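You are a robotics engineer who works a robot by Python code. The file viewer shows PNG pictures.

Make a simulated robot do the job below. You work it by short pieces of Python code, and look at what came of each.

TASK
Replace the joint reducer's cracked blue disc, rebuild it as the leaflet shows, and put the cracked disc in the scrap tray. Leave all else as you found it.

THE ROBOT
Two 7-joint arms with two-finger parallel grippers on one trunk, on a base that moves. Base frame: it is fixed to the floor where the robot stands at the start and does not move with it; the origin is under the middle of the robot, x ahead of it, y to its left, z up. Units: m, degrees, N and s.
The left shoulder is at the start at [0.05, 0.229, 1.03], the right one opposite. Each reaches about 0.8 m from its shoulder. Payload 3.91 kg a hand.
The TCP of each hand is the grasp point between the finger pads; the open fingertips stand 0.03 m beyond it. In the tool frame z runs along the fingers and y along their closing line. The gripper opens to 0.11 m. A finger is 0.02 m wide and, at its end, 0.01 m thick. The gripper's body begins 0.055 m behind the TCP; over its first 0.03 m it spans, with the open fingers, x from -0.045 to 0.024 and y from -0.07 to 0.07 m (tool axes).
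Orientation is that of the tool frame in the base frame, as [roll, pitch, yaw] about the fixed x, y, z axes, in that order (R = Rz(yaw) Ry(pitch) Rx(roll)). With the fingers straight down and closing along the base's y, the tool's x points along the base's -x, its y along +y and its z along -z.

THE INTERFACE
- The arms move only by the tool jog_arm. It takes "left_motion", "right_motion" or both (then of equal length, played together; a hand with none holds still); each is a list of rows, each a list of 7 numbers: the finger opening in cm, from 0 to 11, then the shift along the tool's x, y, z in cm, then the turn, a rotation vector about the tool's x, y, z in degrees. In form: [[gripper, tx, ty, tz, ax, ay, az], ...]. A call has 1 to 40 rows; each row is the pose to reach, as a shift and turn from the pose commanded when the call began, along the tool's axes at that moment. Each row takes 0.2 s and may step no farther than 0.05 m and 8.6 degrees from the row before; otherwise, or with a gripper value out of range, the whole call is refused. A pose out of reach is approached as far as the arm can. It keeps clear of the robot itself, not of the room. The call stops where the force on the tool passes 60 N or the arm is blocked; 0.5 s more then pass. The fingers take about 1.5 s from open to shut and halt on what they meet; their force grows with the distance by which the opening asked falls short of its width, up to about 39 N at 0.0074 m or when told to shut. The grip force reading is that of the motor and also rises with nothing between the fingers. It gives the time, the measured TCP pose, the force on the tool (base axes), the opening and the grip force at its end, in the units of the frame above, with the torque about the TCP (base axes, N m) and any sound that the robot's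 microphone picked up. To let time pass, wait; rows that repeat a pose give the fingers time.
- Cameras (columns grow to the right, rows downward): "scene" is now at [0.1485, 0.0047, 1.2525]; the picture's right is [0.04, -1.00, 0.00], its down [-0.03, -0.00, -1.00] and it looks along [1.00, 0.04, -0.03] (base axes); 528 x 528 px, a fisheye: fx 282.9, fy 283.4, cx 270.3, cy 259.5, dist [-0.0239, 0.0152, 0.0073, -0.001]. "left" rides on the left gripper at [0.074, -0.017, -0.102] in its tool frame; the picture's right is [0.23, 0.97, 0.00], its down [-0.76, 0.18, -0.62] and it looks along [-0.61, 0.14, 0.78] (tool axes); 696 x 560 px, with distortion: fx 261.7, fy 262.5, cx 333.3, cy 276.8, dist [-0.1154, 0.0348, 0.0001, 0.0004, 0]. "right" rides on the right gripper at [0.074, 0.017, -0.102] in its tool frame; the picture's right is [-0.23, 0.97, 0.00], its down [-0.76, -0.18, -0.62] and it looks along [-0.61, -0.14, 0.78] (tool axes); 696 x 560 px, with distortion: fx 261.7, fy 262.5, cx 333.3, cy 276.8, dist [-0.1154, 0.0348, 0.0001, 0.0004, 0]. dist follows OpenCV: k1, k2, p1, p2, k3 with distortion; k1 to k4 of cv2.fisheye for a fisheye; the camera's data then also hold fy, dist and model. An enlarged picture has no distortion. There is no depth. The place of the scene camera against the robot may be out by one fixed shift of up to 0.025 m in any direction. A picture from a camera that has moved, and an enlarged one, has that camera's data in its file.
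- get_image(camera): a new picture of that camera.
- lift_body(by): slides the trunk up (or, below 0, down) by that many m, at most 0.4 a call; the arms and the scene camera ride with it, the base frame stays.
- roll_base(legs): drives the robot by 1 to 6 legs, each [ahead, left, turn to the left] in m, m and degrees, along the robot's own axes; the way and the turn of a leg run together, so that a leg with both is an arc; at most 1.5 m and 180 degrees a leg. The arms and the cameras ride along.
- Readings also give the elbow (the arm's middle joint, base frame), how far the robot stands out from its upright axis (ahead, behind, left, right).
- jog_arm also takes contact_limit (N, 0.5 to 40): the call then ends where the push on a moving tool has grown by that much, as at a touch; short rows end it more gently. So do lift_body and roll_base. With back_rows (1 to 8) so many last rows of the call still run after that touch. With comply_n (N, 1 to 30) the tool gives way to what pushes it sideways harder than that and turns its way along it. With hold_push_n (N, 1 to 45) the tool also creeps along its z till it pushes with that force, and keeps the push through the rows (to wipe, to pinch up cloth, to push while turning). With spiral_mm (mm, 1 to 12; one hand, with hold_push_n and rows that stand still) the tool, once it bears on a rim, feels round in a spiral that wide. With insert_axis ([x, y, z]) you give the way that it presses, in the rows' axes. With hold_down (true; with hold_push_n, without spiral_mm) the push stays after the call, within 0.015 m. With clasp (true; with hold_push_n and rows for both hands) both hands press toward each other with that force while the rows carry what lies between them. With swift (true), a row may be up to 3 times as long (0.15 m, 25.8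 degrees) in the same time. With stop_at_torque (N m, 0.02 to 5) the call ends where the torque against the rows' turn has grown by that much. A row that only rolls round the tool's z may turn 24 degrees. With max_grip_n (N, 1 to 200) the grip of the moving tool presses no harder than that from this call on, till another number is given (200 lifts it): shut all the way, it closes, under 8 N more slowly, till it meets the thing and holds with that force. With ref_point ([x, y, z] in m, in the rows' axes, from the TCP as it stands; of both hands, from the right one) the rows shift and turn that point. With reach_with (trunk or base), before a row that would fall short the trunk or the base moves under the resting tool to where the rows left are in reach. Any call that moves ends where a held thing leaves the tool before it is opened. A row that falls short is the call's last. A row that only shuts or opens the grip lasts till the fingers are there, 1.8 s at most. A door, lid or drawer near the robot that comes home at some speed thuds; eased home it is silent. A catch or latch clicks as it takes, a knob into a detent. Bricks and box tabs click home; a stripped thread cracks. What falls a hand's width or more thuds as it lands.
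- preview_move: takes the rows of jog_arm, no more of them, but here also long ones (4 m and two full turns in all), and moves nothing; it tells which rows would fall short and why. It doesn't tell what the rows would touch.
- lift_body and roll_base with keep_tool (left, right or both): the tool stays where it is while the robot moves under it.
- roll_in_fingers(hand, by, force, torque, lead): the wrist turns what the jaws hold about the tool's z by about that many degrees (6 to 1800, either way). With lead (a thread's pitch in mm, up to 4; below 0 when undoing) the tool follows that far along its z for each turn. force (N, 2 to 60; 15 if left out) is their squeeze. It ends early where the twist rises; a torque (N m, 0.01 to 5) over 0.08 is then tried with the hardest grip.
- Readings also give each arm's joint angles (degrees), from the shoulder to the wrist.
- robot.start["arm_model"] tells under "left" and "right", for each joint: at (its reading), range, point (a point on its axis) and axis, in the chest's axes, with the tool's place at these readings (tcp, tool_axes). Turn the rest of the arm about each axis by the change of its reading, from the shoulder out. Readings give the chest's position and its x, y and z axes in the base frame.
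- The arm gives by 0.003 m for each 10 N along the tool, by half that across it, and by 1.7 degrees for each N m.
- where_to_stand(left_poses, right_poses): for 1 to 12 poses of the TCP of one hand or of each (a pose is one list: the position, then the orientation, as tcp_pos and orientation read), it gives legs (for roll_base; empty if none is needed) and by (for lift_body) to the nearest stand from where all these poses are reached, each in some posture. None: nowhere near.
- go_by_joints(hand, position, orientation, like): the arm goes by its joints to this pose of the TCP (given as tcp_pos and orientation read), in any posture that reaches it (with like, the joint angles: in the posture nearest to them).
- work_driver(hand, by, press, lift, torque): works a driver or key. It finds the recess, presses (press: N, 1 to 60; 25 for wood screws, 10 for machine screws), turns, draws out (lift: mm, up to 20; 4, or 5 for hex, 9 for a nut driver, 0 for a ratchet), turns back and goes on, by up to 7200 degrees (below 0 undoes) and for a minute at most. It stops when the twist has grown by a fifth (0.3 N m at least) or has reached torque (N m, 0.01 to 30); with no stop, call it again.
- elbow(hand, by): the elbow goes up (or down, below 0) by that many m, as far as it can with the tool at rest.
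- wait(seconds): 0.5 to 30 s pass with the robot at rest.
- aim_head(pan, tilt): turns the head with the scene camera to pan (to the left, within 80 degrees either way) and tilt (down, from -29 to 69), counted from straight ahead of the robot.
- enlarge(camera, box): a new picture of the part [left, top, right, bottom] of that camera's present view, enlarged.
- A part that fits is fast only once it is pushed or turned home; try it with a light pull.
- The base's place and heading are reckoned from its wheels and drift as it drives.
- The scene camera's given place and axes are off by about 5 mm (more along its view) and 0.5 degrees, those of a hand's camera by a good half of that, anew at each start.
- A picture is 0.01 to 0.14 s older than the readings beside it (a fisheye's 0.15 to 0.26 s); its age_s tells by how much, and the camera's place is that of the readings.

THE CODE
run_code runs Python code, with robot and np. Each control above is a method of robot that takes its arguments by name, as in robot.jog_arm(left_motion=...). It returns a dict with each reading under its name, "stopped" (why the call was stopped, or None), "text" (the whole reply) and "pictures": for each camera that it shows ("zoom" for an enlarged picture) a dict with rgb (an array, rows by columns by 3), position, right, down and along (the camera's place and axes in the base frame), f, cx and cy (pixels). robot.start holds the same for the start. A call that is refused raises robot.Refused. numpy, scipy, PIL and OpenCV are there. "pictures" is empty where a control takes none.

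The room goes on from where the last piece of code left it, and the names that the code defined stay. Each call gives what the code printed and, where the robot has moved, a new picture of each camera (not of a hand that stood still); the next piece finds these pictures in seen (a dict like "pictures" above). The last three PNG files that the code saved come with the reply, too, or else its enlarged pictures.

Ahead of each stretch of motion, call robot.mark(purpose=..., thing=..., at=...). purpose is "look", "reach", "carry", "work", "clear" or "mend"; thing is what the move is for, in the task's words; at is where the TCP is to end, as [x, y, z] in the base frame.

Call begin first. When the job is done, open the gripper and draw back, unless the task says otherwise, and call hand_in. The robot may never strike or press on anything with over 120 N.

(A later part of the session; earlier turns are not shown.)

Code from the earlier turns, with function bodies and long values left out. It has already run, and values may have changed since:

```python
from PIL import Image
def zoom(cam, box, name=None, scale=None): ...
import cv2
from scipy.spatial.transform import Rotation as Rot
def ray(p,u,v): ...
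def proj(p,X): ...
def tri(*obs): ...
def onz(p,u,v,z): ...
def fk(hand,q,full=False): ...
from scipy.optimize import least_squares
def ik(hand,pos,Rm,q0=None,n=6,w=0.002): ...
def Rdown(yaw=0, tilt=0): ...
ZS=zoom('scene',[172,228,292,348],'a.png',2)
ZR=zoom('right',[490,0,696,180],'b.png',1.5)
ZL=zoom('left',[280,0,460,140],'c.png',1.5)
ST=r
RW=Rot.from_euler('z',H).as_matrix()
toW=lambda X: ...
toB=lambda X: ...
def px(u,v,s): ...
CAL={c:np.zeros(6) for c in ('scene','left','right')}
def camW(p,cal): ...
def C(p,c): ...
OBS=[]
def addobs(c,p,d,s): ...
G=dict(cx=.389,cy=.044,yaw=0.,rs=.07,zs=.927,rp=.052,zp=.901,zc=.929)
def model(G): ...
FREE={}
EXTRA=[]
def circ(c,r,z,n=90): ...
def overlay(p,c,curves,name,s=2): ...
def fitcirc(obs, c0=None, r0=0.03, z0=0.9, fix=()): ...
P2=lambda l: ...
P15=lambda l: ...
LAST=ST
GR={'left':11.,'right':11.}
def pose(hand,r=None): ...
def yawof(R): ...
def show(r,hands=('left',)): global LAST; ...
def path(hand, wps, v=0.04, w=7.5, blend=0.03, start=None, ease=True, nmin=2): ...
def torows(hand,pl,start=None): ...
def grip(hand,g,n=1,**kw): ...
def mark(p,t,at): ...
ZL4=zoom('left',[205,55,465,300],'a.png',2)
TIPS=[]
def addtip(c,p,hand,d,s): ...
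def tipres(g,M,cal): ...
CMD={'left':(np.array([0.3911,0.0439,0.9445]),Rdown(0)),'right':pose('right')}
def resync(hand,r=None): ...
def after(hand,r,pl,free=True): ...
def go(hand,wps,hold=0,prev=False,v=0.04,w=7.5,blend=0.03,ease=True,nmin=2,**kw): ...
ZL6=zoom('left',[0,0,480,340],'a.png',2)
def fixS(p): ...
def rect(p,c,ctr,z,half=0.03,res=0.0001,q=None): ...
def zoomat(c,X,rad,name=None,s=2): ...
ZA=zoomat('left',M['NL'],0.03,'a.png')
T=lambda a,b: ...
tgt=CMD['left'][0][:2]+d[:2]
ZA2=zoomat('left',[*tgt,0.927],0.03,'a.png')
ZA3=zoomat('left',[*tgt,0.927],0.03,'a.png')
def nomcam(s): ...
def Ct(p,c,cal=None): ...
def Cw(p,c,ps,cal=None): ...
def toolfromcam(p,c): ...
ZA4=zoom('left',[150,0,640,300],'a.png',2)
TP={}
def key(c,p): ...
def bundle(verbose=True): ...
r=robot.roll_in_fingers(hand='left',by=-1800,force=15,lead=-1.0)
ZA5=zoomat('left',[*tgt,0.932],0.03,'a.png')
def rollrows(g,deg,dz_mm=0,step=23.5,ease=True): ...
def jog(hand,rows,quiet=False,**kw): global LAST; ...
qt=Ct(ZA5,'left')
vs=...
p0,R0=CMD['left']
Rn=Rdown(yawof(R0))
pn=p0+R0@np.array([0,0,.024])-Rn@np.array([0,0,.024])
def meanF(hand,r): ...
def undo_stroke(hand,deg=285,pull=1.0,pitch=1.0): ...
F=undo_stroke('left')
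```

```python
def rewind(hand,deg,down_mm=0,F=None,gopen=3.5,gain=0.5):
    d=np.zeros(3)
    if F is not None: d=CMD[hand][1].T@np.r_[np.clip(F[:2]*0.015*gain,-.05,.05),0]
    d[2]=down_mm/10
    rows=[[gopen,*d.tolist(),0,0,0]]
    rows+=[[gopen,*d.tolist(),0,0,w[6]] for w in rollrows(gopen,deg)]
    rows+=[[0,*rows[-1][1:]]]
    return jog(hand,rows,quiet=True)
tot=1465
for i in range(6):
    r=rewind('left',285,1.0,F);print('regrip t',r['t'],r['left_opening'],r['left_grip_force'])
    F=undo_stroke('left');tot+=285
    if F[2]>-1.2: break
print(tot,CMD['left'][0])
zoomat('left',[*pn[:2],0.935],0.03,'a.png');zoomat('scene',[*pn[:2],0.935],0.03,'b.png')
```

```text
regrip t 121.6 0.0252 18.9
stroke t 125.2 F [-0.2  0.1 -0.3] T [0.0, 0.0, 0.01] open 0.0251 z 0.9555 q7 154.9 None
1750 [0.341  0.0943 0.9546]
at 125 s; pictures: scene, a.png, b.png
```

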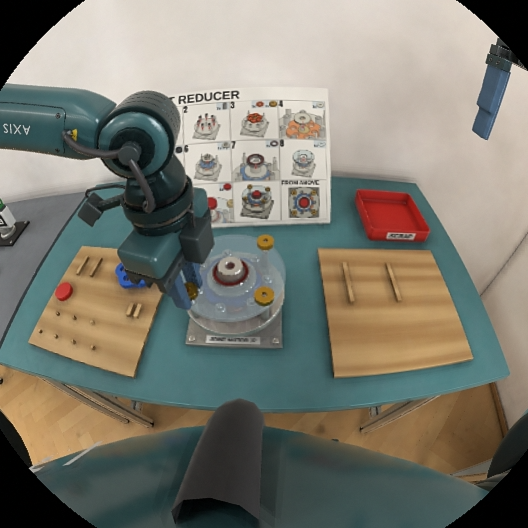

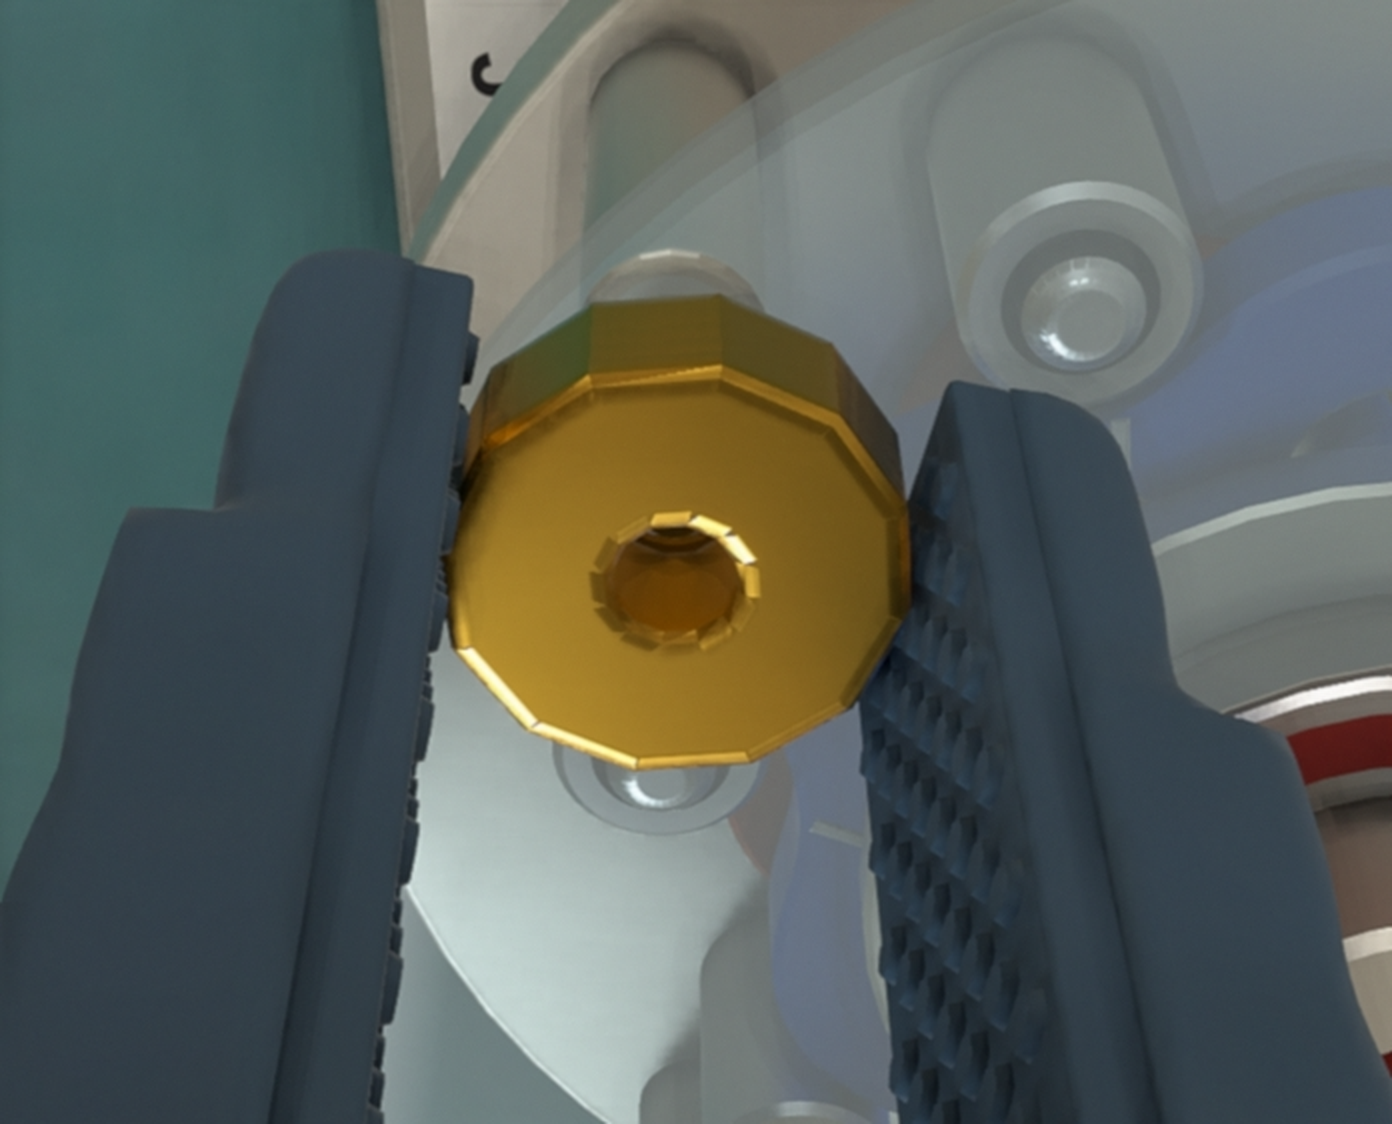

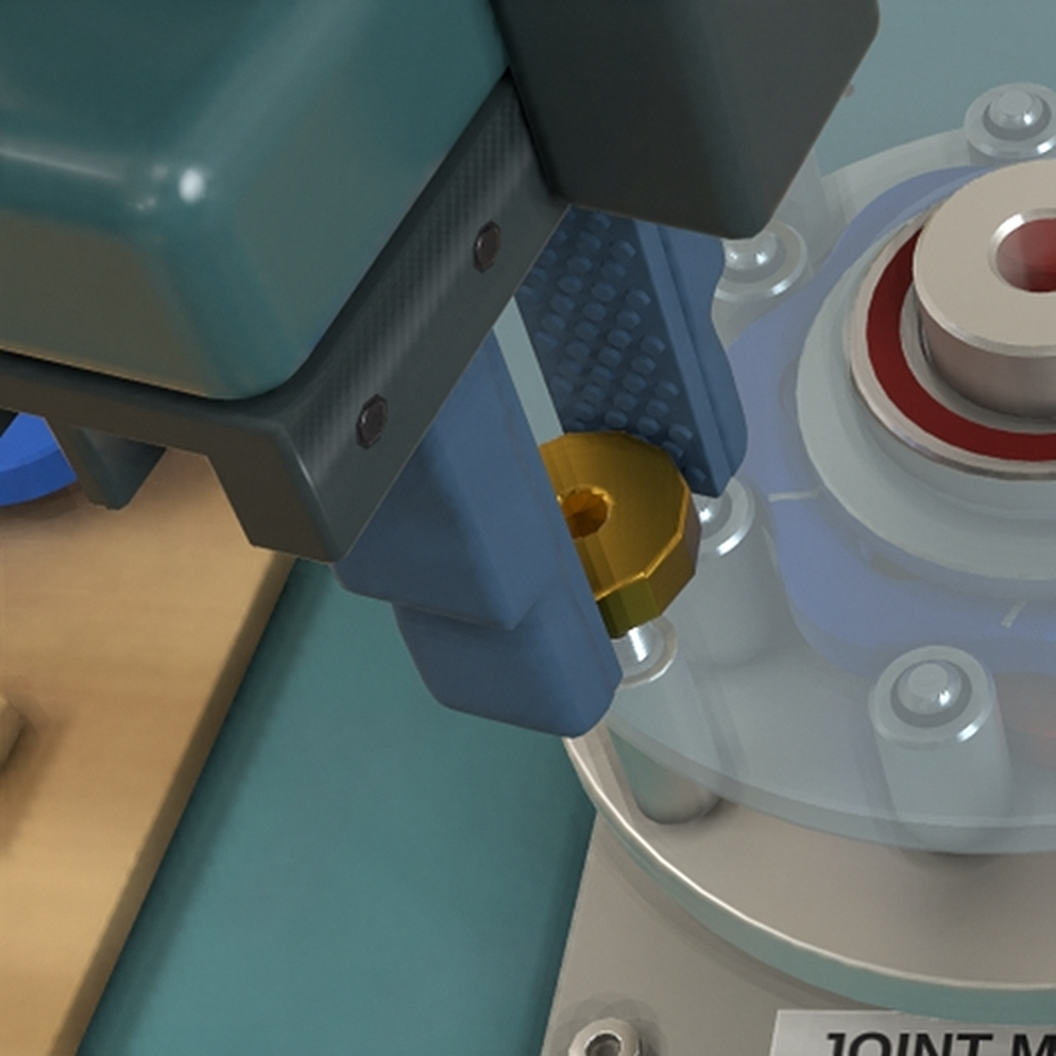

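```python
NUTXY={'NL':CMD['left'][0][:2].copy()}
PARK={'NL':np.array([0.362,0.272]),'NR':np.array([0.332,0.257]),'FR':np.array([0.302,0.248]),'FL':np.array([0.272,0.243])}
p0,R0=CMD['left']
mark('carry','near-left thumb nut',[*PARK['NL'],0.858])
go('left',[(p0+[0,0,0.012],)],v=0.005,contact_limit=8)
if LAST['stopped'] is None:
    wps=[(p0+[0,0,0.035],),([PARK['NL'][0],PARK['NL'][1]-0.03,0.97],Rdown(190)),([*PARK['NL'],0.91],Rdown(180)),([*PARK['NL'],0.8635],)]
    go('left',wps,prev=True)
    go('left',wps,hold=1)
    zoomat('left',[*PARK['NL'],0.84],0.05,'a.png')
```

```text
t 126.6 stopped None
  left p [0.3391 0.0932 0.9673] zax [  0.19  -0.05 -57.3 ] yaw -105.37 F [-0.3  0.2 -0.4] T [ 0.    0.   -0.01] open 0.0251 gf 18.1 q [129.3, 29.9, -117.6, 122.7, -63.4, 68.7, 154.1]
   {"left joints allow a turn about the tool's z of": [330.0, -40.0]}
   meas-cmd [-1.81 -1.09  0.72 -0.05 -0.19 -0.2 ]
14 every row is in reach
t 129.8 stopped None
  left p [0.3629 0.2715 0.8634] zax [  0.2  -0.2 -57.3] yaw 179.93 F [ 0.1 -0.4  0.2] T [-0.01 -0.04  0.  ] open 0.0251 gf 18.7 q [111.0, 65.4, -121.9, 125.1, -90.4, 74.7, 57.4]
   {"left joints allow a turn about the tool's z of": [230.0, -110.0]}
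   meas-cmd [ 0.87 -0.47 -0.1  -0.2  -0.2  -0.07]
at 130 s; pictures: scene, left, a.png
```

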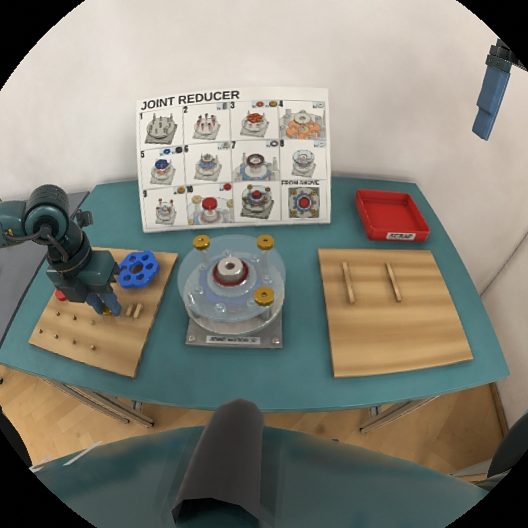

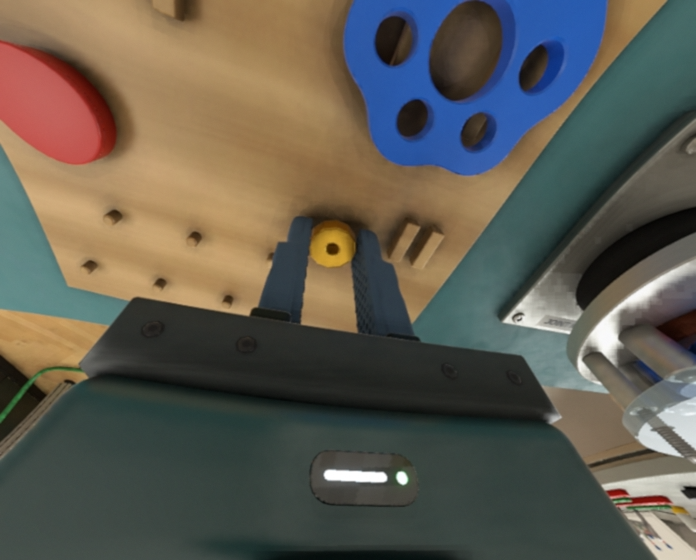

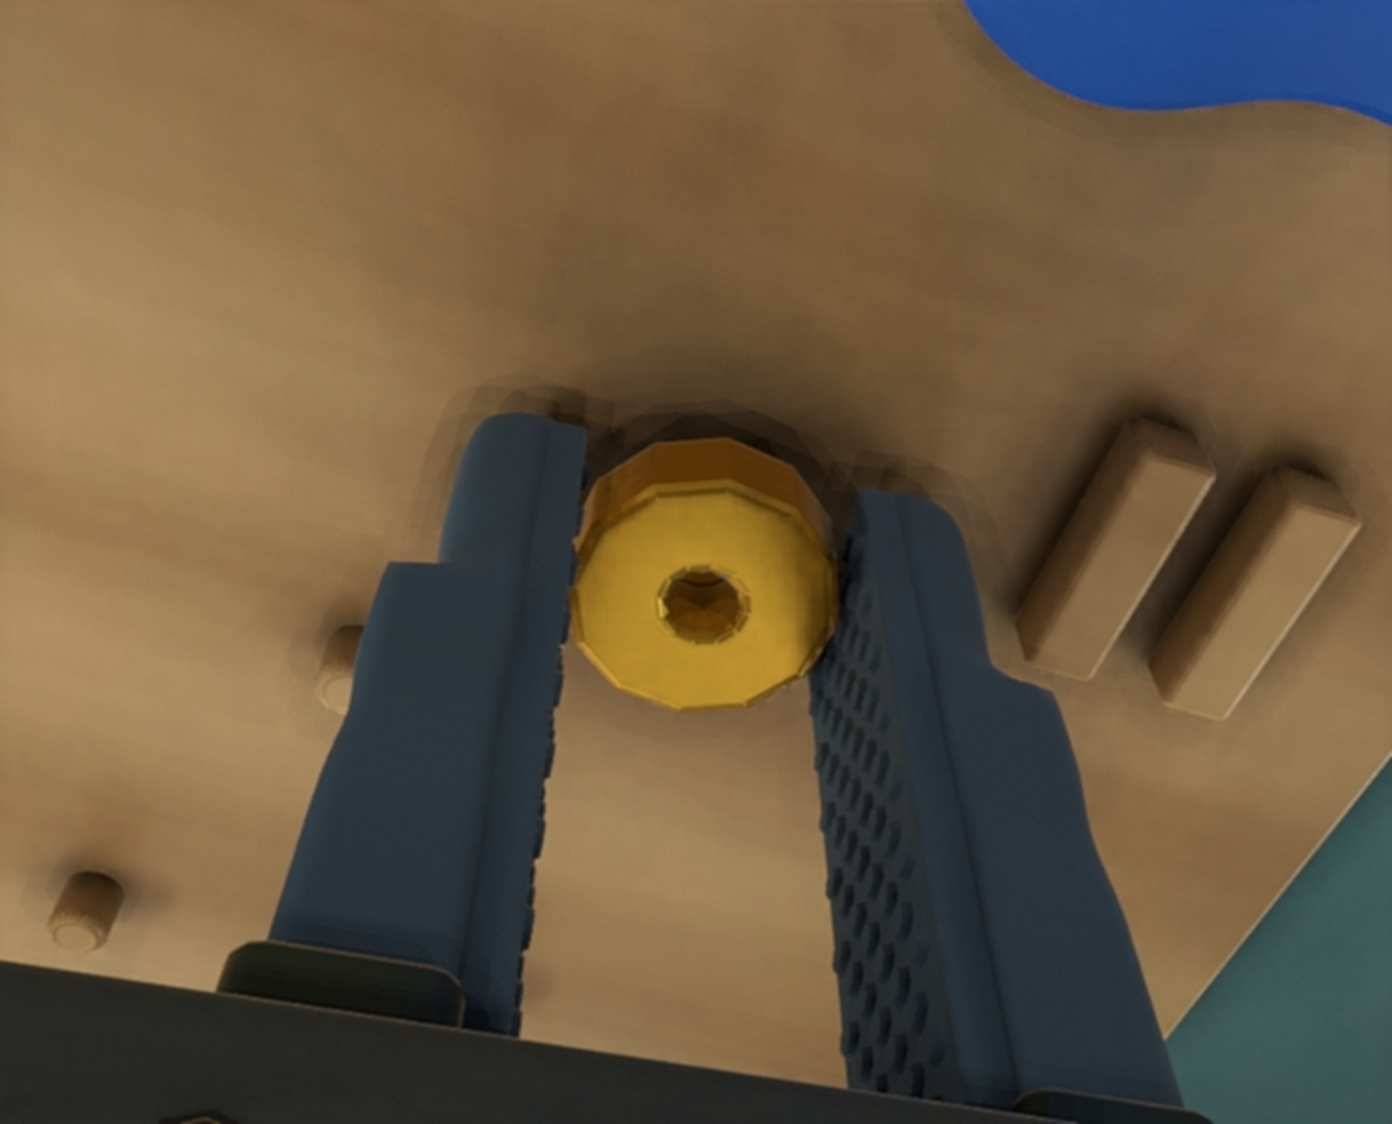

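```python
ZD1=zoom('left',[320,0,630,200],'a.png',2);PD1=(CMD['left'][0].copy(),CMD['left'][1].copy())
ZSD=zoom('left',[540,260,696,480],'b.png',2)
go('left',[([*PARK['NL'],0.8575],)],v=0.003,hold=2)
mark('clear','near-left thumb nut',[*PARK['NL'],0.90])
grip('left',3.6)
M=model(G)
off=NUTXY['NL']-M['NL'][:2];print('offset cmd-model',off)
t=M['NR'][:2]+off
mark('reach','near-right thumb nut',[*t,0.949])
wps=[([*PARK['NL'],0.93],Rdown(170)),([0.355,0.2,0.99],Rdown(110)),([t[0],t[1]+0.06,0.995],Rdown(20)),([*t,0.99],Rdown(-25)),([*t,0.968],Rdown(-30))]
go('left',wps,prev=True,w=8.3)
go('left',wps,w=8.3,hold=1)
ZA=zoomat('left',M['NR'],0.03,'c.png')
```

```text
t 131.3 stopped None
  left p [0.3627 0.2719 0.8608] zax [  0.3   -0.1  -57.29] yaw -179.97 F [-2.   1.4  7.5] T [ 0.04  0.06 -0.01] open 0.0251 gf 18.3 q [110.5, 65.3, -122.0, 125.0, -90.9, 74.3, 57.6]
   {'left_mean force': [-1.61, 1.36, 7.51], 'right_mean force': [0.15, 0.09, 0.34], "left joints allow a turn about the tool's z of": [230.0, -110.0]}
   meas-cmd [ 0.65 -0.11  3.3  -0.1  -0.3   0.03]
t 132.3 stopped None
  left p [0.3627 0.272  0.8608] zax [  0.3   -0.2  -57.29] yaw -179.97 F [ 0.4 -0.7  0. ] T [ 0.01 -0.02  0.02] open 0.0359 gf 0.1 q [110.5, 65.3, -121.9, 125.1, -90.8, 74.4, 57.6]
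   {'left_mean force': [0.27, 0.29, 0.07], 'right_mean force': [-0.26, 0.05, 0.14], "left joints allow a turn about the tool's z of": [230.0, -110.0]}
offset cmd-model [0.0003 0.0007]
28 left hand would fall short: row 24, 25, 26, 27, 28 (row 24: joint 3, 7 at its end (1 is at the shoulder); short by 0.001 m and 37.0 degrees; another posture of the arm reaches the last pose; with reach_with the robot looks for a place from which the rows are in reach)
t 138.5 stopped None
  left p [ 0.3394 -0.004   0.9677] zax [  0.02  -0.36 -57.29] yaw -30.07 F [ 0.4 -0.2 -0.2] T [-0.01  0.01 -0.01] open 0.0359 gf 0.1 q [105.1, 16.4, -91.7, 111.0, -75.5, 87.0, -116.0]
   {"left joints allow a turn about the tool's z of": [50.0, -340.0]}
   meas-cmd [-0.63 -0.72 -0.3  -0.36 -0.02 -0.07]
at 139 s; pictures: scene, left, a.png, b.png, c.png
```

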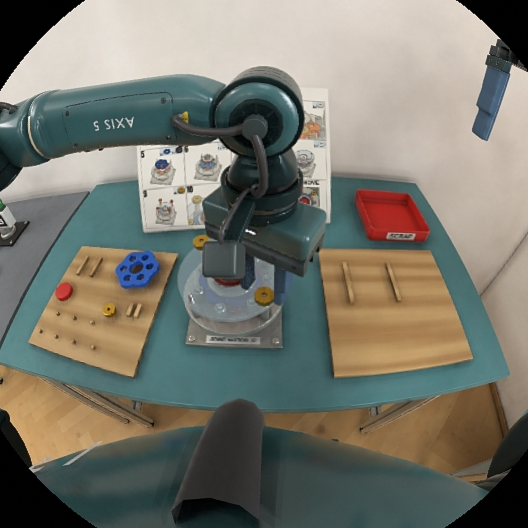

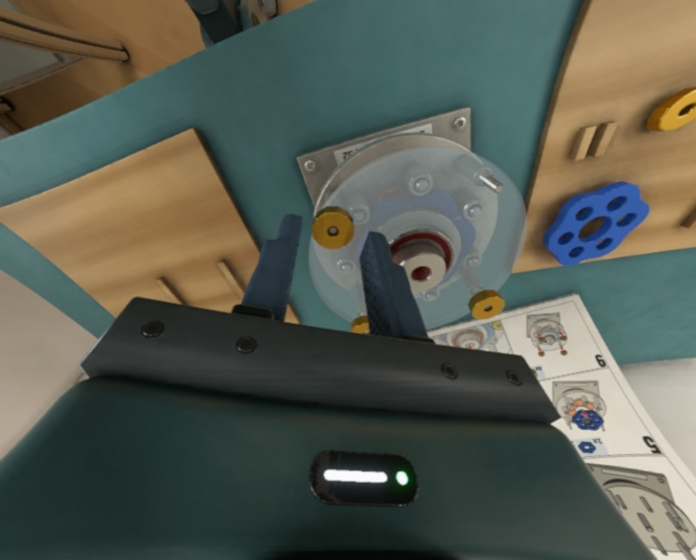

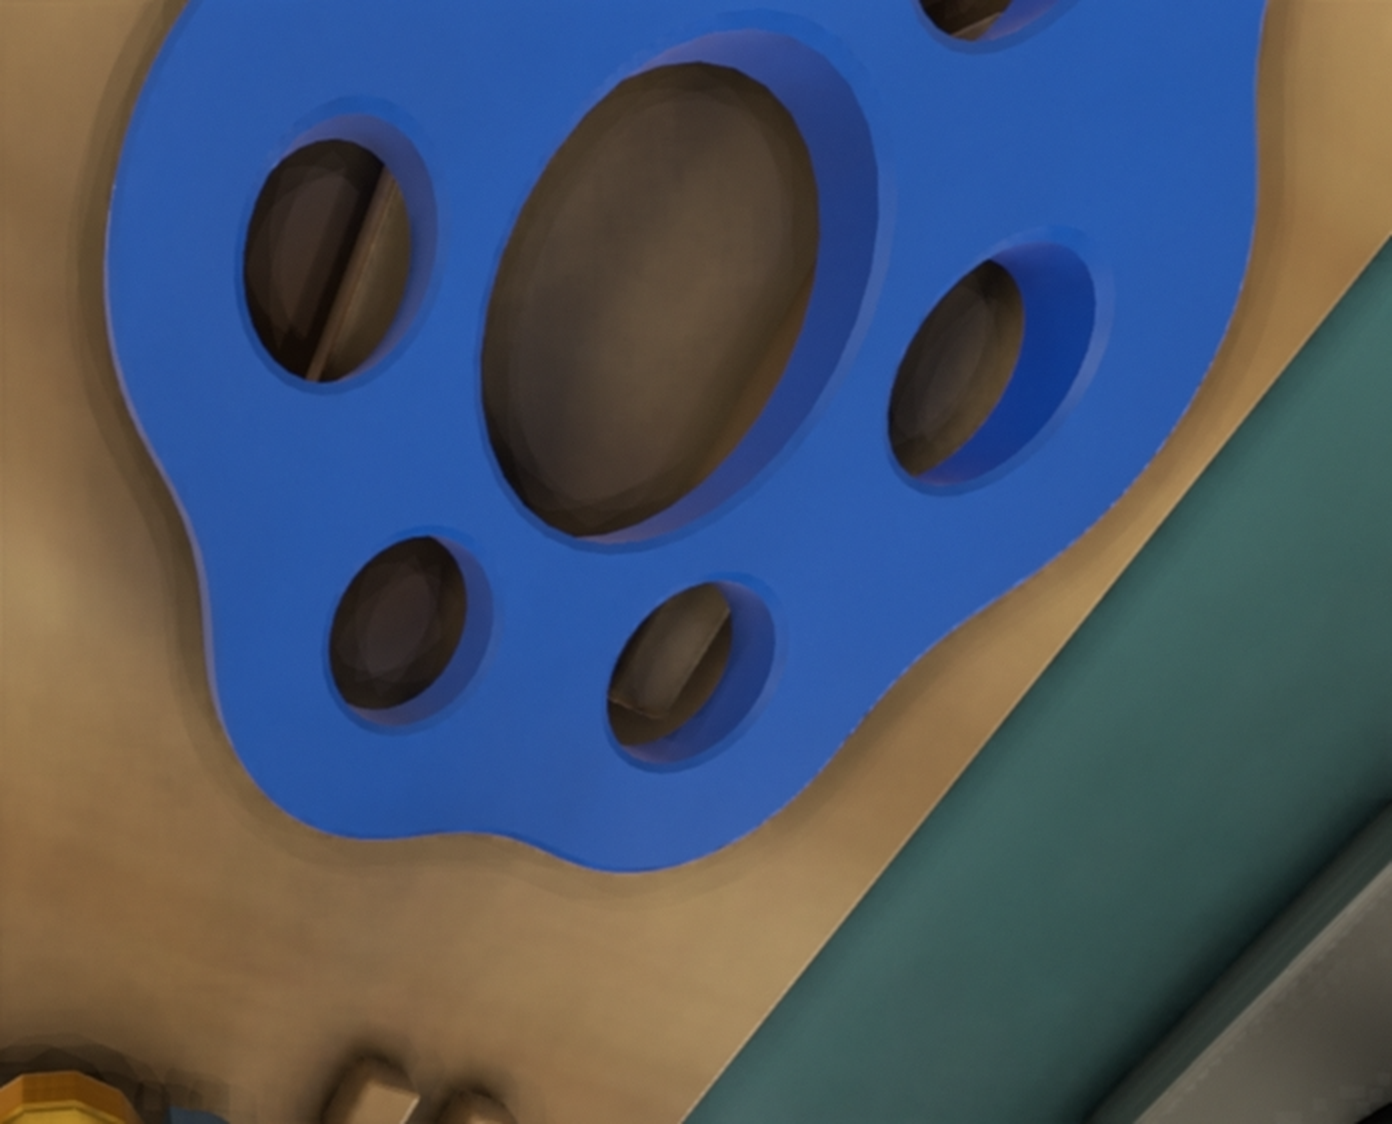

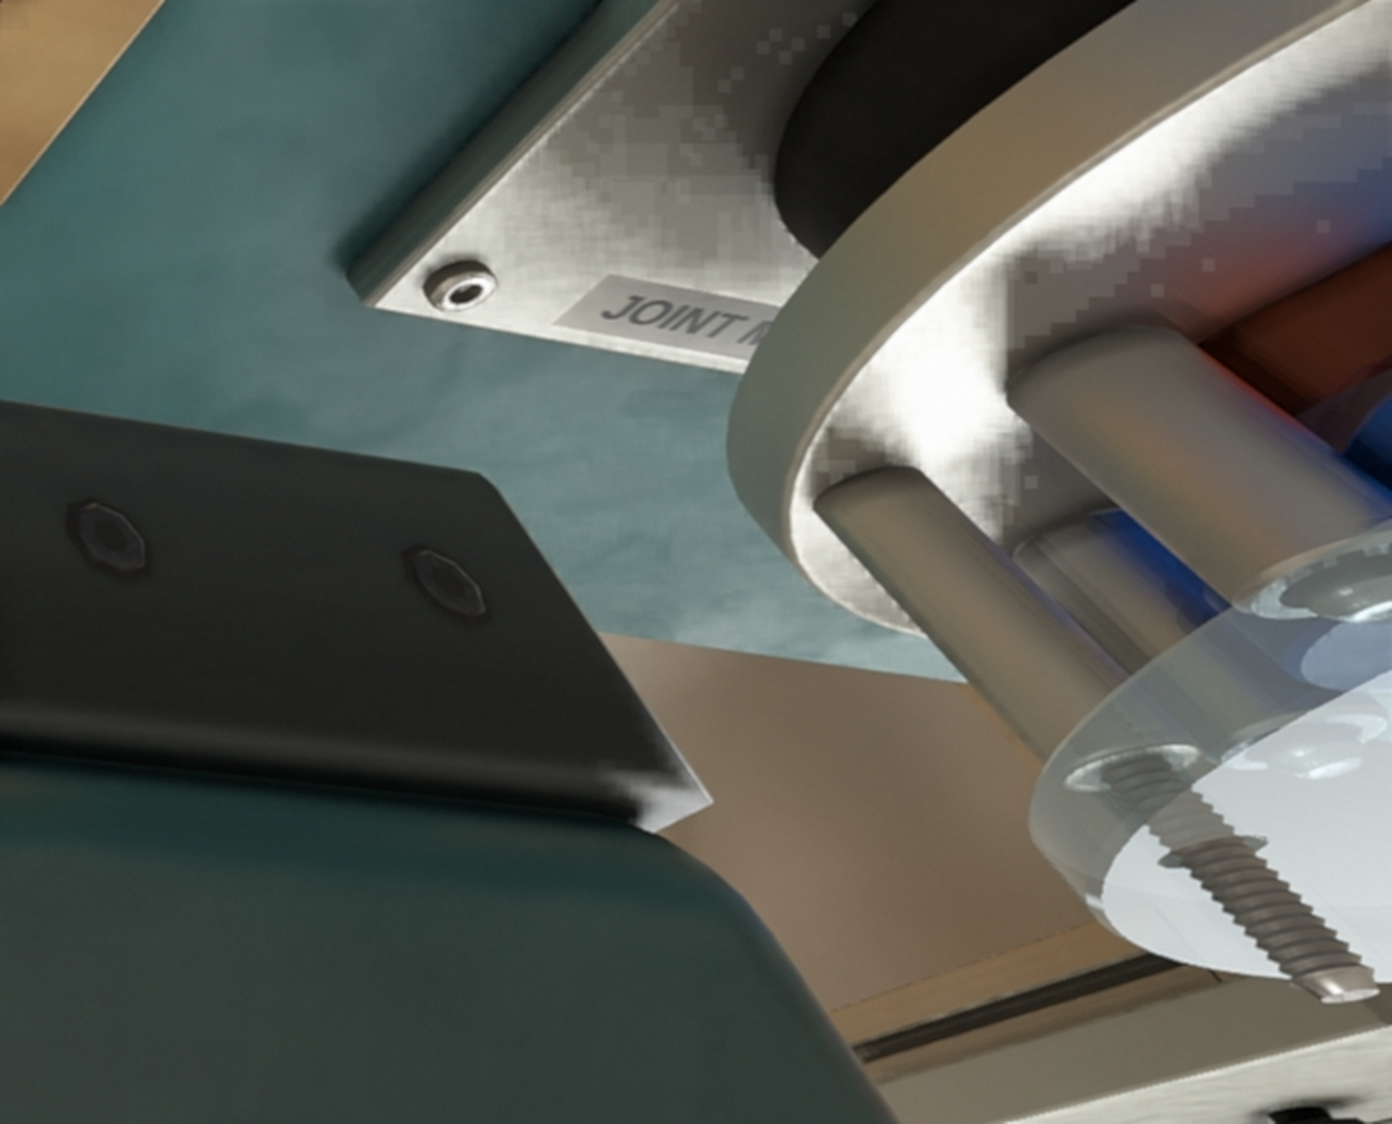

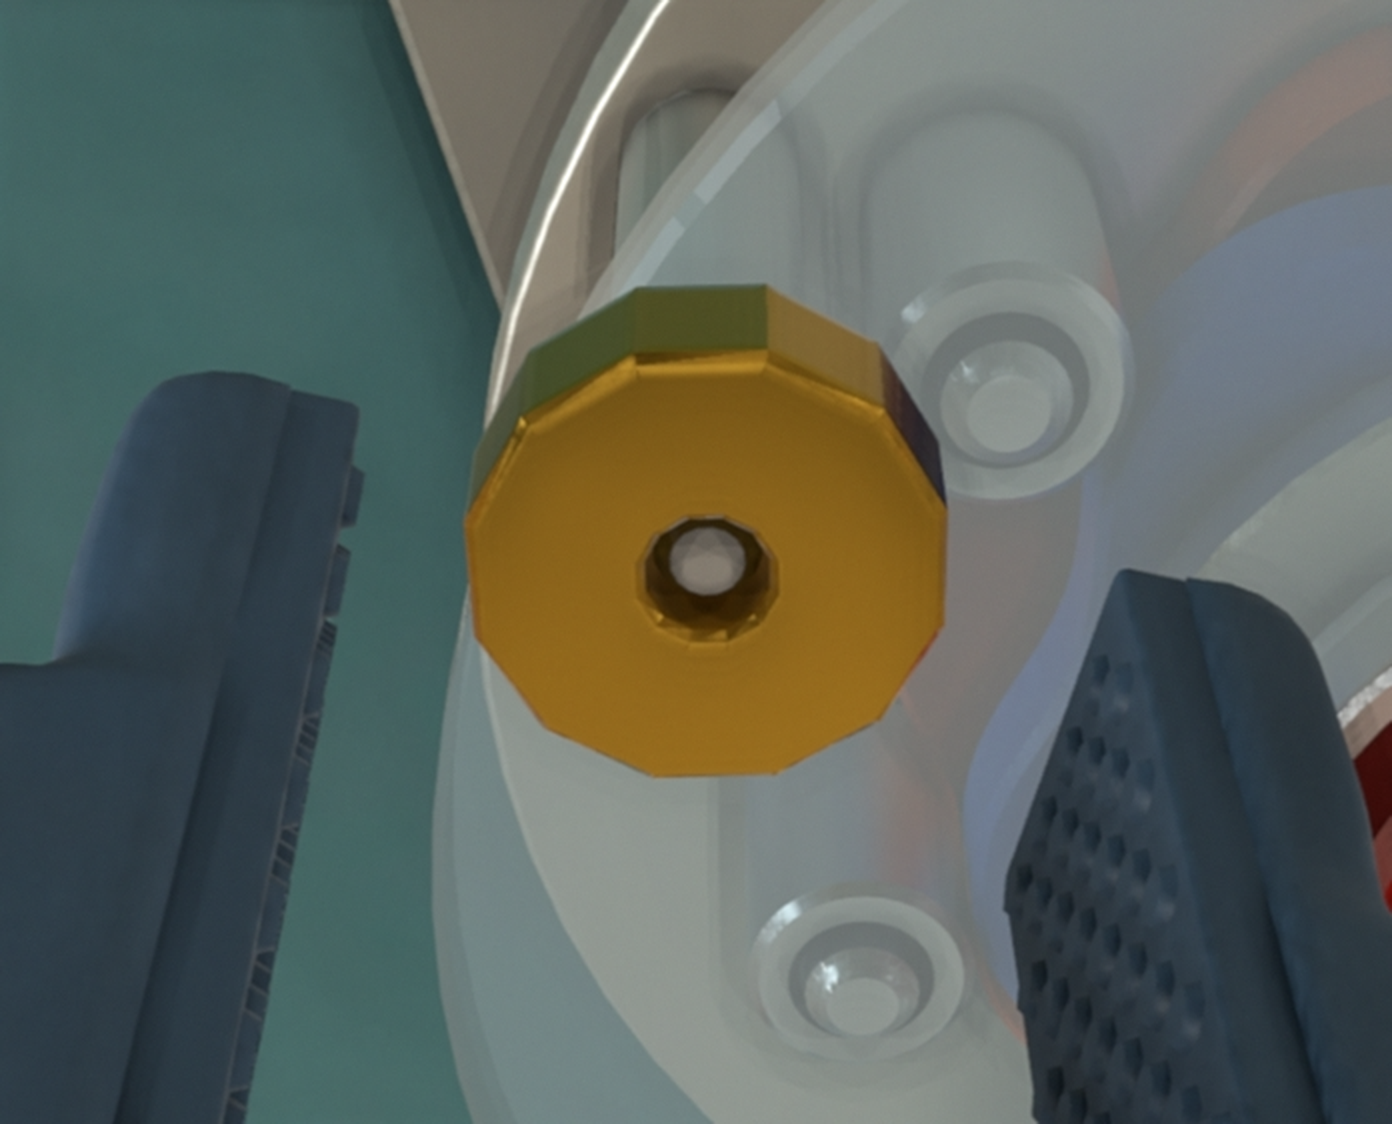

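```python
from scipy.ndimage import map_coordinates,gaussian_filter
from scipy.optimize import minimize
def edgefit(img,q,curve,x0,scale,search=(6,4,2,2),sig=1.0,mask=None,minq=0.3):
    # curve(x)-> (N,3) closed curve; snaps to the strongest colour edge along normals
    im=[gaussian_filter(img[...,k].astype(float),sig) for k in range(3)];x=np.array(x0,float)
    for S in search:
        uv=proj(q,curve(x));t=np.roll(uv,-1,0)-np.roll(uv,1,0);n=np.stack([t[:,1],-t[:,0]],1);n/=np.linalg.norm(n,axis=1)[:,None]+1e-9
        s=np.arange(-S,S+.01,.25);P=uv[:,None,:]+s[None,:,None]*n[:,None,:]
        pr=np.stack([map_coordinates(c,[P[...,1],P[...,0]],order=1,mode='nearest') for c in im],-1)
        g=np.linalg.norm(np.gradient(pr,axis=1),axis=-1)*4;j=g.argmax(1);gm=g.max(1)
        ok=(j>0)&(j<len(s)-1)&(gm>minq*np.median(gm))&(uv[:,0]>2)&(uv[:,1]>2)&(uv[:,0]<img.shape[1]-3)&(uv[:,1]<img.shape[0]-3)
        if mask is not None: ok&=mask(curve(x))
        tg=uv+s[j][:,None]*n
        f=lambda y:((proj(q,curve(y))-tg)*n).sum(1)[ok]
        r=least_squares(f,x,x_scale=scale,loss='cauchy',f_scale=.6);x=r.x
    return x,float(np.median(np.abs(r.fun)).round(2)),int(ok.sum())
def gon(x,R=.013,n=12,m=6):
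    a=x[3]+np.arange(n+1)*2*np.pi/n;V=np.stack([x[0]+R*np.cos(a),x[1]+R*np.sin(a),np.full(n+1,x[2])],1)
    t=(np.arange(m)+1)/(m+1)
    return np.concatenate([V[i]+t[:,None]*(V[i+1]-V[i]) for i in range(n)])
def draw(p,q,curves,name,s=2):
    im=cv2.resize(p['rgb'],None,fx=s,fy=s,interpolation=cv2.INTER_CUBIC)
    cols=[(255,0,0),(0,255,0),(255,255,0),(255,0,255),(0,255,255),(255,255,255)]
    for i,cv in enumerate(curves):
        for u,v in (proj(q,cv)+0.5)*s-0.5:
            if abs(u)<1e4 and abs(v)<1e4: cv2.circle(im,(int(round(u*8)),int(round(v*8))),10,cols[i%6],-1,cv2.LINE_AA,3)
    Image.fromarray(im).save(name)
def nutfit(p,c,z0,name=None,held=False):
    q=Ct(p,c);img=p['rgb'];hsv=cv2.cvtColor(img,cv2.COLOR_RGB2HSV)
    best=None
    rc=cv2.cvtColor(rect(p,c,(0,0),z0,0.02,0.0002,q),cv2.COLOR_RGB2HSV)
    m=((rc[...,0]>14)&(rc[...,0]<32)&(rc[...,1]>165)).astype(np.float32)
    k=np.zeros((131,131),np.float32);cv2.circle(k,(65,65),63,1,-1);k2=k.copy();cv2.circle(k,(65,65),18,0,-1)
    sc=cv2.filter2D(m,-1,k,borderType=cv2.BORDER_CONSTANT)
    # far edge of the top face: the largest score nearest the far side
    ii,jj=np.where(sc>=sc.max()*0.992);i=ii.max();j=jj[ii==i].mean()
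    c0=np.array([-(i-99.5)*.0002,-(j-99.5)*.0002])
    for ph in np.radians([0,10,20]):
        msk=(lambda X:np.abs(X[:,1]-c0[1])<.0112) if held else None
        x,e,n=edgefit(img,q,gon,[c0[0],c0[1],z0,ph],[.001,.001,.001,.05],search=(8,5,3,2,2),mask=msk)
        if best is None or e<best[1]: best=(x,e,n)
    if name: draw(p,q,[gon(best[0])],name)
    return best
print(nutfit(ZA,'left',0.04,'a.png'))
print(nutfit(ZA2,'left',0.021,held=True),nutfit(ZA3,'left',0.021),nutfit(ZA5,'left',0.021))
qt=Ct(ZA,'left');print(onz(qt,*px(707,561,2),.041))
```

```text
(array([-0.    ,  0.0004,  0.0394,  0.0236]), 0.25, 66)
(array([0.0001, 0.    , 0.0208, 0.0174]), 0.35, 40) (array([0.    , 0.0001, 0.0202, 0.0184]), 0.28, 71) (array([-0.001 ,  0.    ,  0.0208,  0.2373]), 0.32, 64)
[-0.0001  0.0004  0.041 ]
at 139 s; pictures: a.png
```

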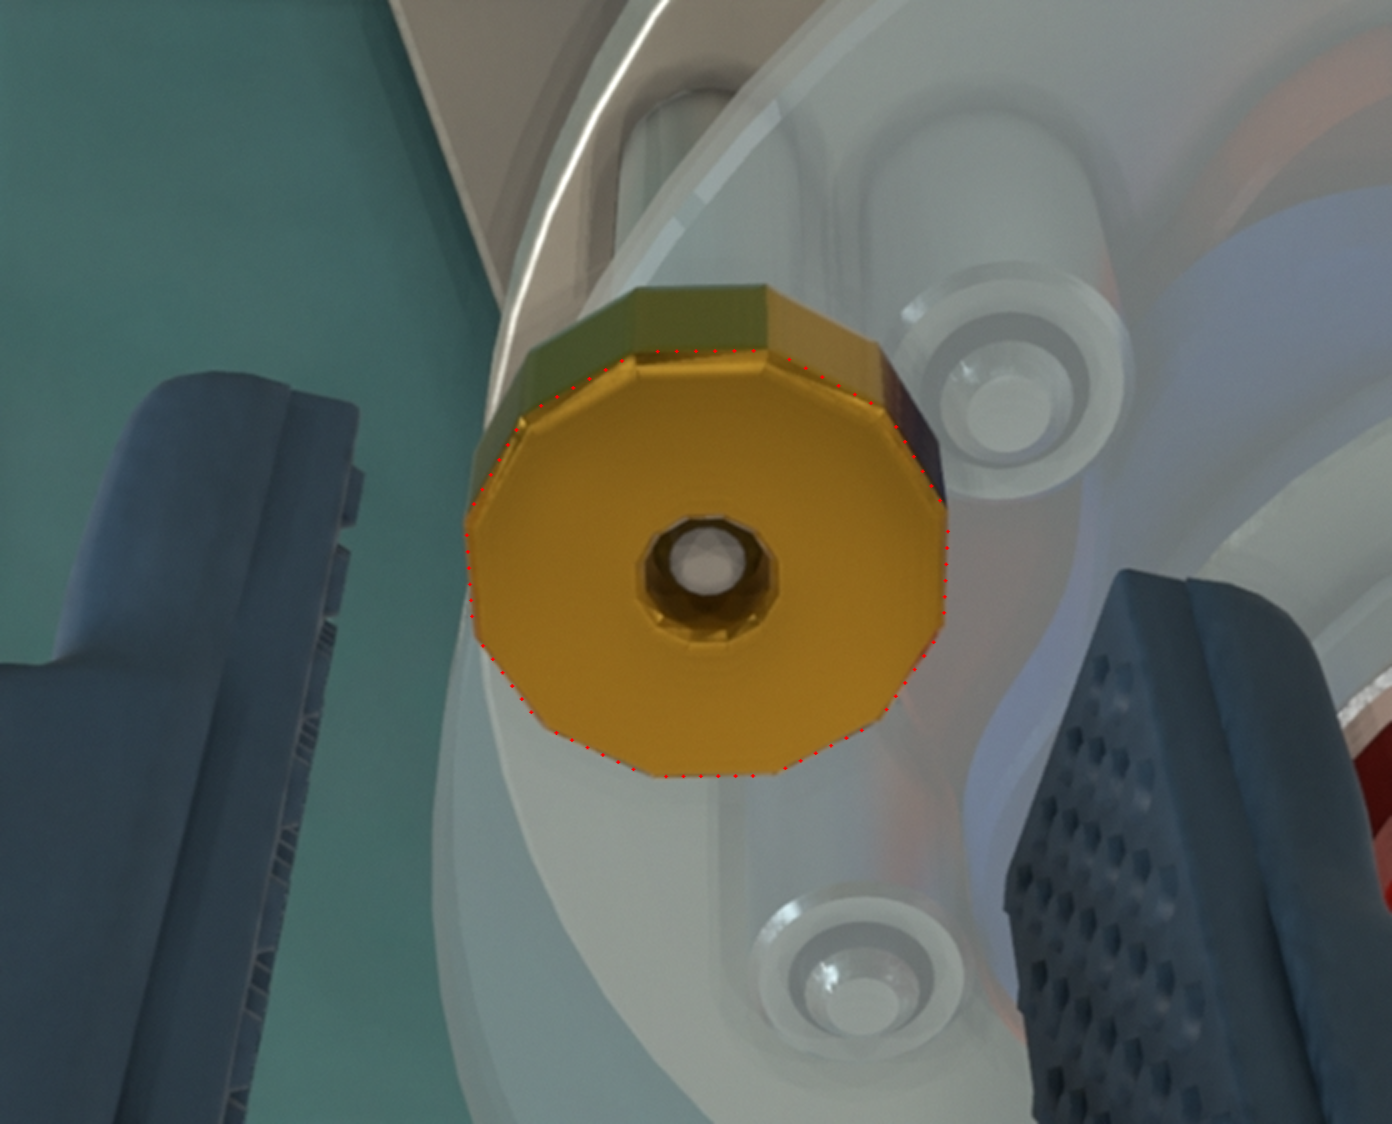

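```python
def tonut(hand,x,ztop=0.0207):
    p0,R0=CMD[hand];return p0+R0@np.array([x[0],x[1],x[2]-ztop])
def undo_nut(name,label,x,deg=290,probe=False):
    p=tonut('left',x)
    go('left',[(p,)],v=0.01)
    mark('work',label,p+[0,0,.005])
    r=jog('left',[[0,0,0,0,0,0,0]],quiet=True,max_grip_n=200);print('grip',r['left_opening'],r['left_contact_force'])
    if probe:
        r=jog('left',[[0,0,0,0,0,0,-2.5]]*2,quiet=True);print('torque',r['left_wrist_torque'],yawof(pose('left')[1]))
    tot=0
    for i in range(8):
        pull=1.0 if i>=4 else 0
        rows=rollrows(0,-deg,-deg/360);w=list(rows[-1]);w[3]-=pull/10;rows+=[w]*(4 if pull else 0)
        r=jog('left',rows,quiet=True,max_grip_n=200 if i==0 else 20);F=meanF('left',r);tot+=deg
        print(i,'t',r['t'],'F',F.round(1),'T',r['left_wrist_torque'][2],'open',r['left_opening'],'q7',r['left_joint angles'][6],r.get('heard'),r['stopped'])
        if r['stopped'] or (pull and F[2]>-1.2): break
        r=rewind('left',deg,pull,F if np.linalg.norm(F[:2])>2 else None)
    NUTXY[name]=CMD['left'][0][:2].copy();print(tot,CMD['left'][0])
    return F
x=nutfit(ZA,'left',0.04)[0]
F=undo_nut('NR','near-right thumb nut',x,probe=True)
ZA=zoomat('left',[*NUTXY['NR'],0.934],0.03);print(nutfit(ZA,'left',0.021,'a.png',held=True))
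```

```text
t 139.6 stopped None
  left p [ 0.3397 -0.0038  0.9493] zax [ -0.06  -0.31 -57.29] yaw -30.07 F [-0.5  0.1  0.5] T [-0.01 -0.01  0.01] open 0.0359 gf 0.1 q [103.3, 16.3, -93.4, 111.7, -77.9, 85.4, -115.5]
   {"left joints allow a turn about the tool's z of": [50.0, -340.0]}
   meas-cmd [-0.61 -0.91  0.   -0.31  0.06 -0.07]
grip 0.0246 [-0.7, -1.2, 0.2]
torque [0.01, 0.02, -0.11] -27.670000000000016
0 t 144.4 F [-0.   0.4 -0.4] T -0.03 open 0.0246 q7 163.2 None None
1 t 151.7 F [-0.  -4.2 -0.5] T -0.02 open 0.0245 q7 163.9 None None
2 t 159.6 F [ 0.  -0.4  1.2] T -0.02 open 0.0249 q7 164.8 None None
3 t 167.3 F [-0.2  1.2  0.7] T 0.01 open 0.025 q7 164.5 None None
4 t 175.5 F [-0.   0.1 -0.4] T 0.01 open 0.024 q7 164.7 None None
1450 [ 0.3403 -0.0033  0.9543]
(array([0.0002, 0.0001, 0.0207, 0.2262]), 0.26, 46)
at 176 s; pictures: scene, left, a.png
```

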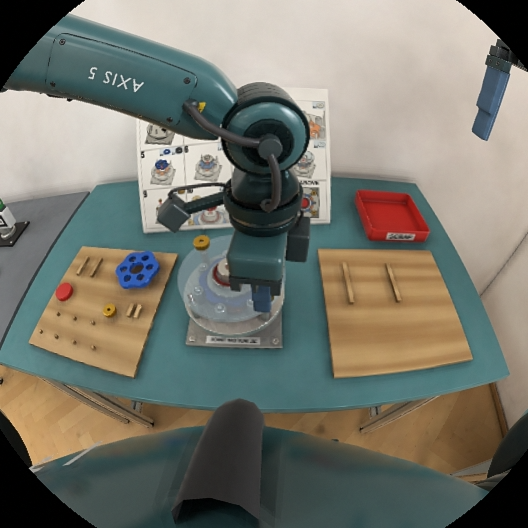

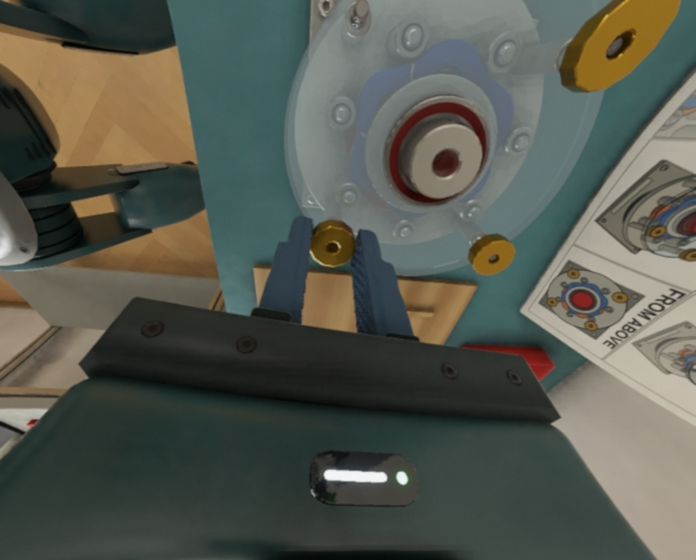

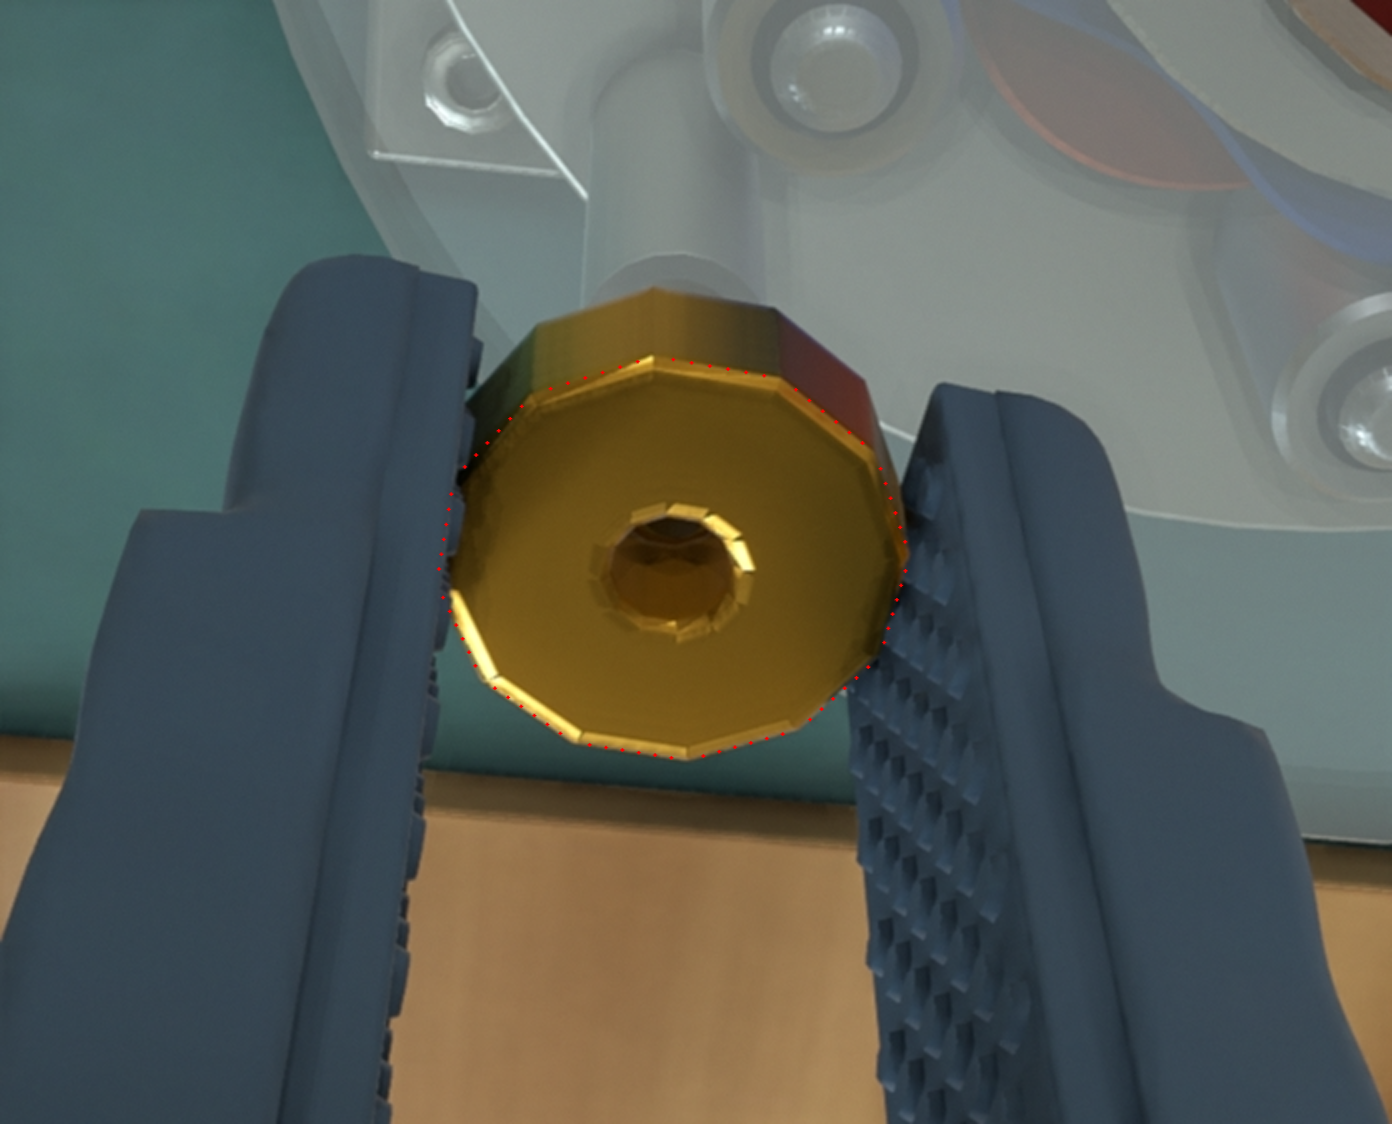

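```python
PARKZ={'NL':0.860}
def park_nut(name,label,z=0.860):
    p0,R0=CMD['left'];P=PARK[name]
    mark('carry',label,[*P,z])
    go('left',[(p0+[0,0,0.008],)],v=0.005,contact_limit=8)
    if LAST['stopped']: return False
    go('left',[([p0[0],p0[1],0.995],),([P[0],P[1]-0.03,0.98],Rdown(190)),([*P,0.91],Rdown(180)),([*P,z+0.006],)])
    go('left',[([*P,z],)],v=0.003,hold=1)
    mark('clear',label,[*P,0.90]);PARKZ[name]=z
    jog('left',[[3.6,0,0,0,0,0,0]],quiet=True);return True
def to_nut(name,label):
    M=model(G);t=M[name][:2]+off;p0=CMD['left'][0]
    mark('reach',label,[*t,0.949])
    a=np.array([p0[0],p0[1],0.99]);b=np.array([*t,0.995])
    go('left',[([p0[0],p0[1],0.93],Rdown(170)),(a*.75+b*.25,Rdown(110)),(a*.15+b*.85,Rdown(20)),([*t,0.99],Rdown(-25)),([*t,0.968],Rdown(-30))],w=8.3,hold=1)
    Z=zoomat('left',M[name],0.03);x=nutfit(Z,'left',0.04,'a.png');print(x);return x[0]
if park_nut('NR','near-right thumb nut'): x=to_nut('FR','far-right thumb nut')
```

```text
t 176.6 stopped None
  left p [ 0.3402 -0.0041  0.964 ] zax [  0.01   0.1  -57.3 ] yaw -97.77 F [ 0.6  0.2 -0.2] T [-0.04  0.04  0.01] open 0.024 gf 19.0 q [131.8, 8.6, -118.6, 111.2, -53.6, 60.7, 164.2]
   {"left joints allow a turn about the tool's z of": [350.0, -40.0]}
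   meas-cmd [-0.05 -0.83  1.68  0.1  -0.01 -0.27]
t 180.4 stopped None
  left p [0.3325 0.2569 0.8664] zax [  0.1  -0.  -57.3] yaw 179.73 F [ 0.1  0.1 -0.5] T [-0.01 -0.02  0.01] open 0.024 gf 18.6 q [112.5, 66.1, -123.1, 131.8, -91.4, 74.9, 63.0]
   {"left joints allow a turn about the tool's z of": [230.0, -100.0]}
   meas-cmd [ 0.48 -0.11  0.4  -0.   -0.1  -0.27]
t 181.6 stopped None
  left p [0.3324 0.2569 0.8611] zax [  0.1  -0.  -57.3] yaw 179.73 F [-1.2  0.4  3.5] T [ 0.03 -0.01  0.  ] open 0.024 gf 18.5 q [111.8, 65.9, -123.3, 131.6, -92.2, 74.3, 63.2]
   {"left joints allow a turn about the tool's z of": [230.0, -100.0]}
   meas-cmd [ 0.38 -0.09  1.1  -0.   -0.1  -0.27]
t 188.2 stopped None
  left p [ 0.4375 -0.0053  0.9681] zax [  0.05   0.09 -57.3 ] yaw -30.27 F [-0.3  0.5 -0.1] T [-0.02  0.   -0.03] open 0.0355 gf 0.2 q [102.9, 13.3, -93.6, 90.3, -77.5, 89.4, -133.7]
   {"left joints allow a turn about the tool's z of": [40.0, -340.0]}
   meas-cmd [-0.17 -1.18  0.1   0.09 -0.05 -0.27]
(array([-0.001 ,  0.0014,  0.0432,  0.4325]), 0.39, 55)
at 188 s; pictures: scene, left, a.png
```

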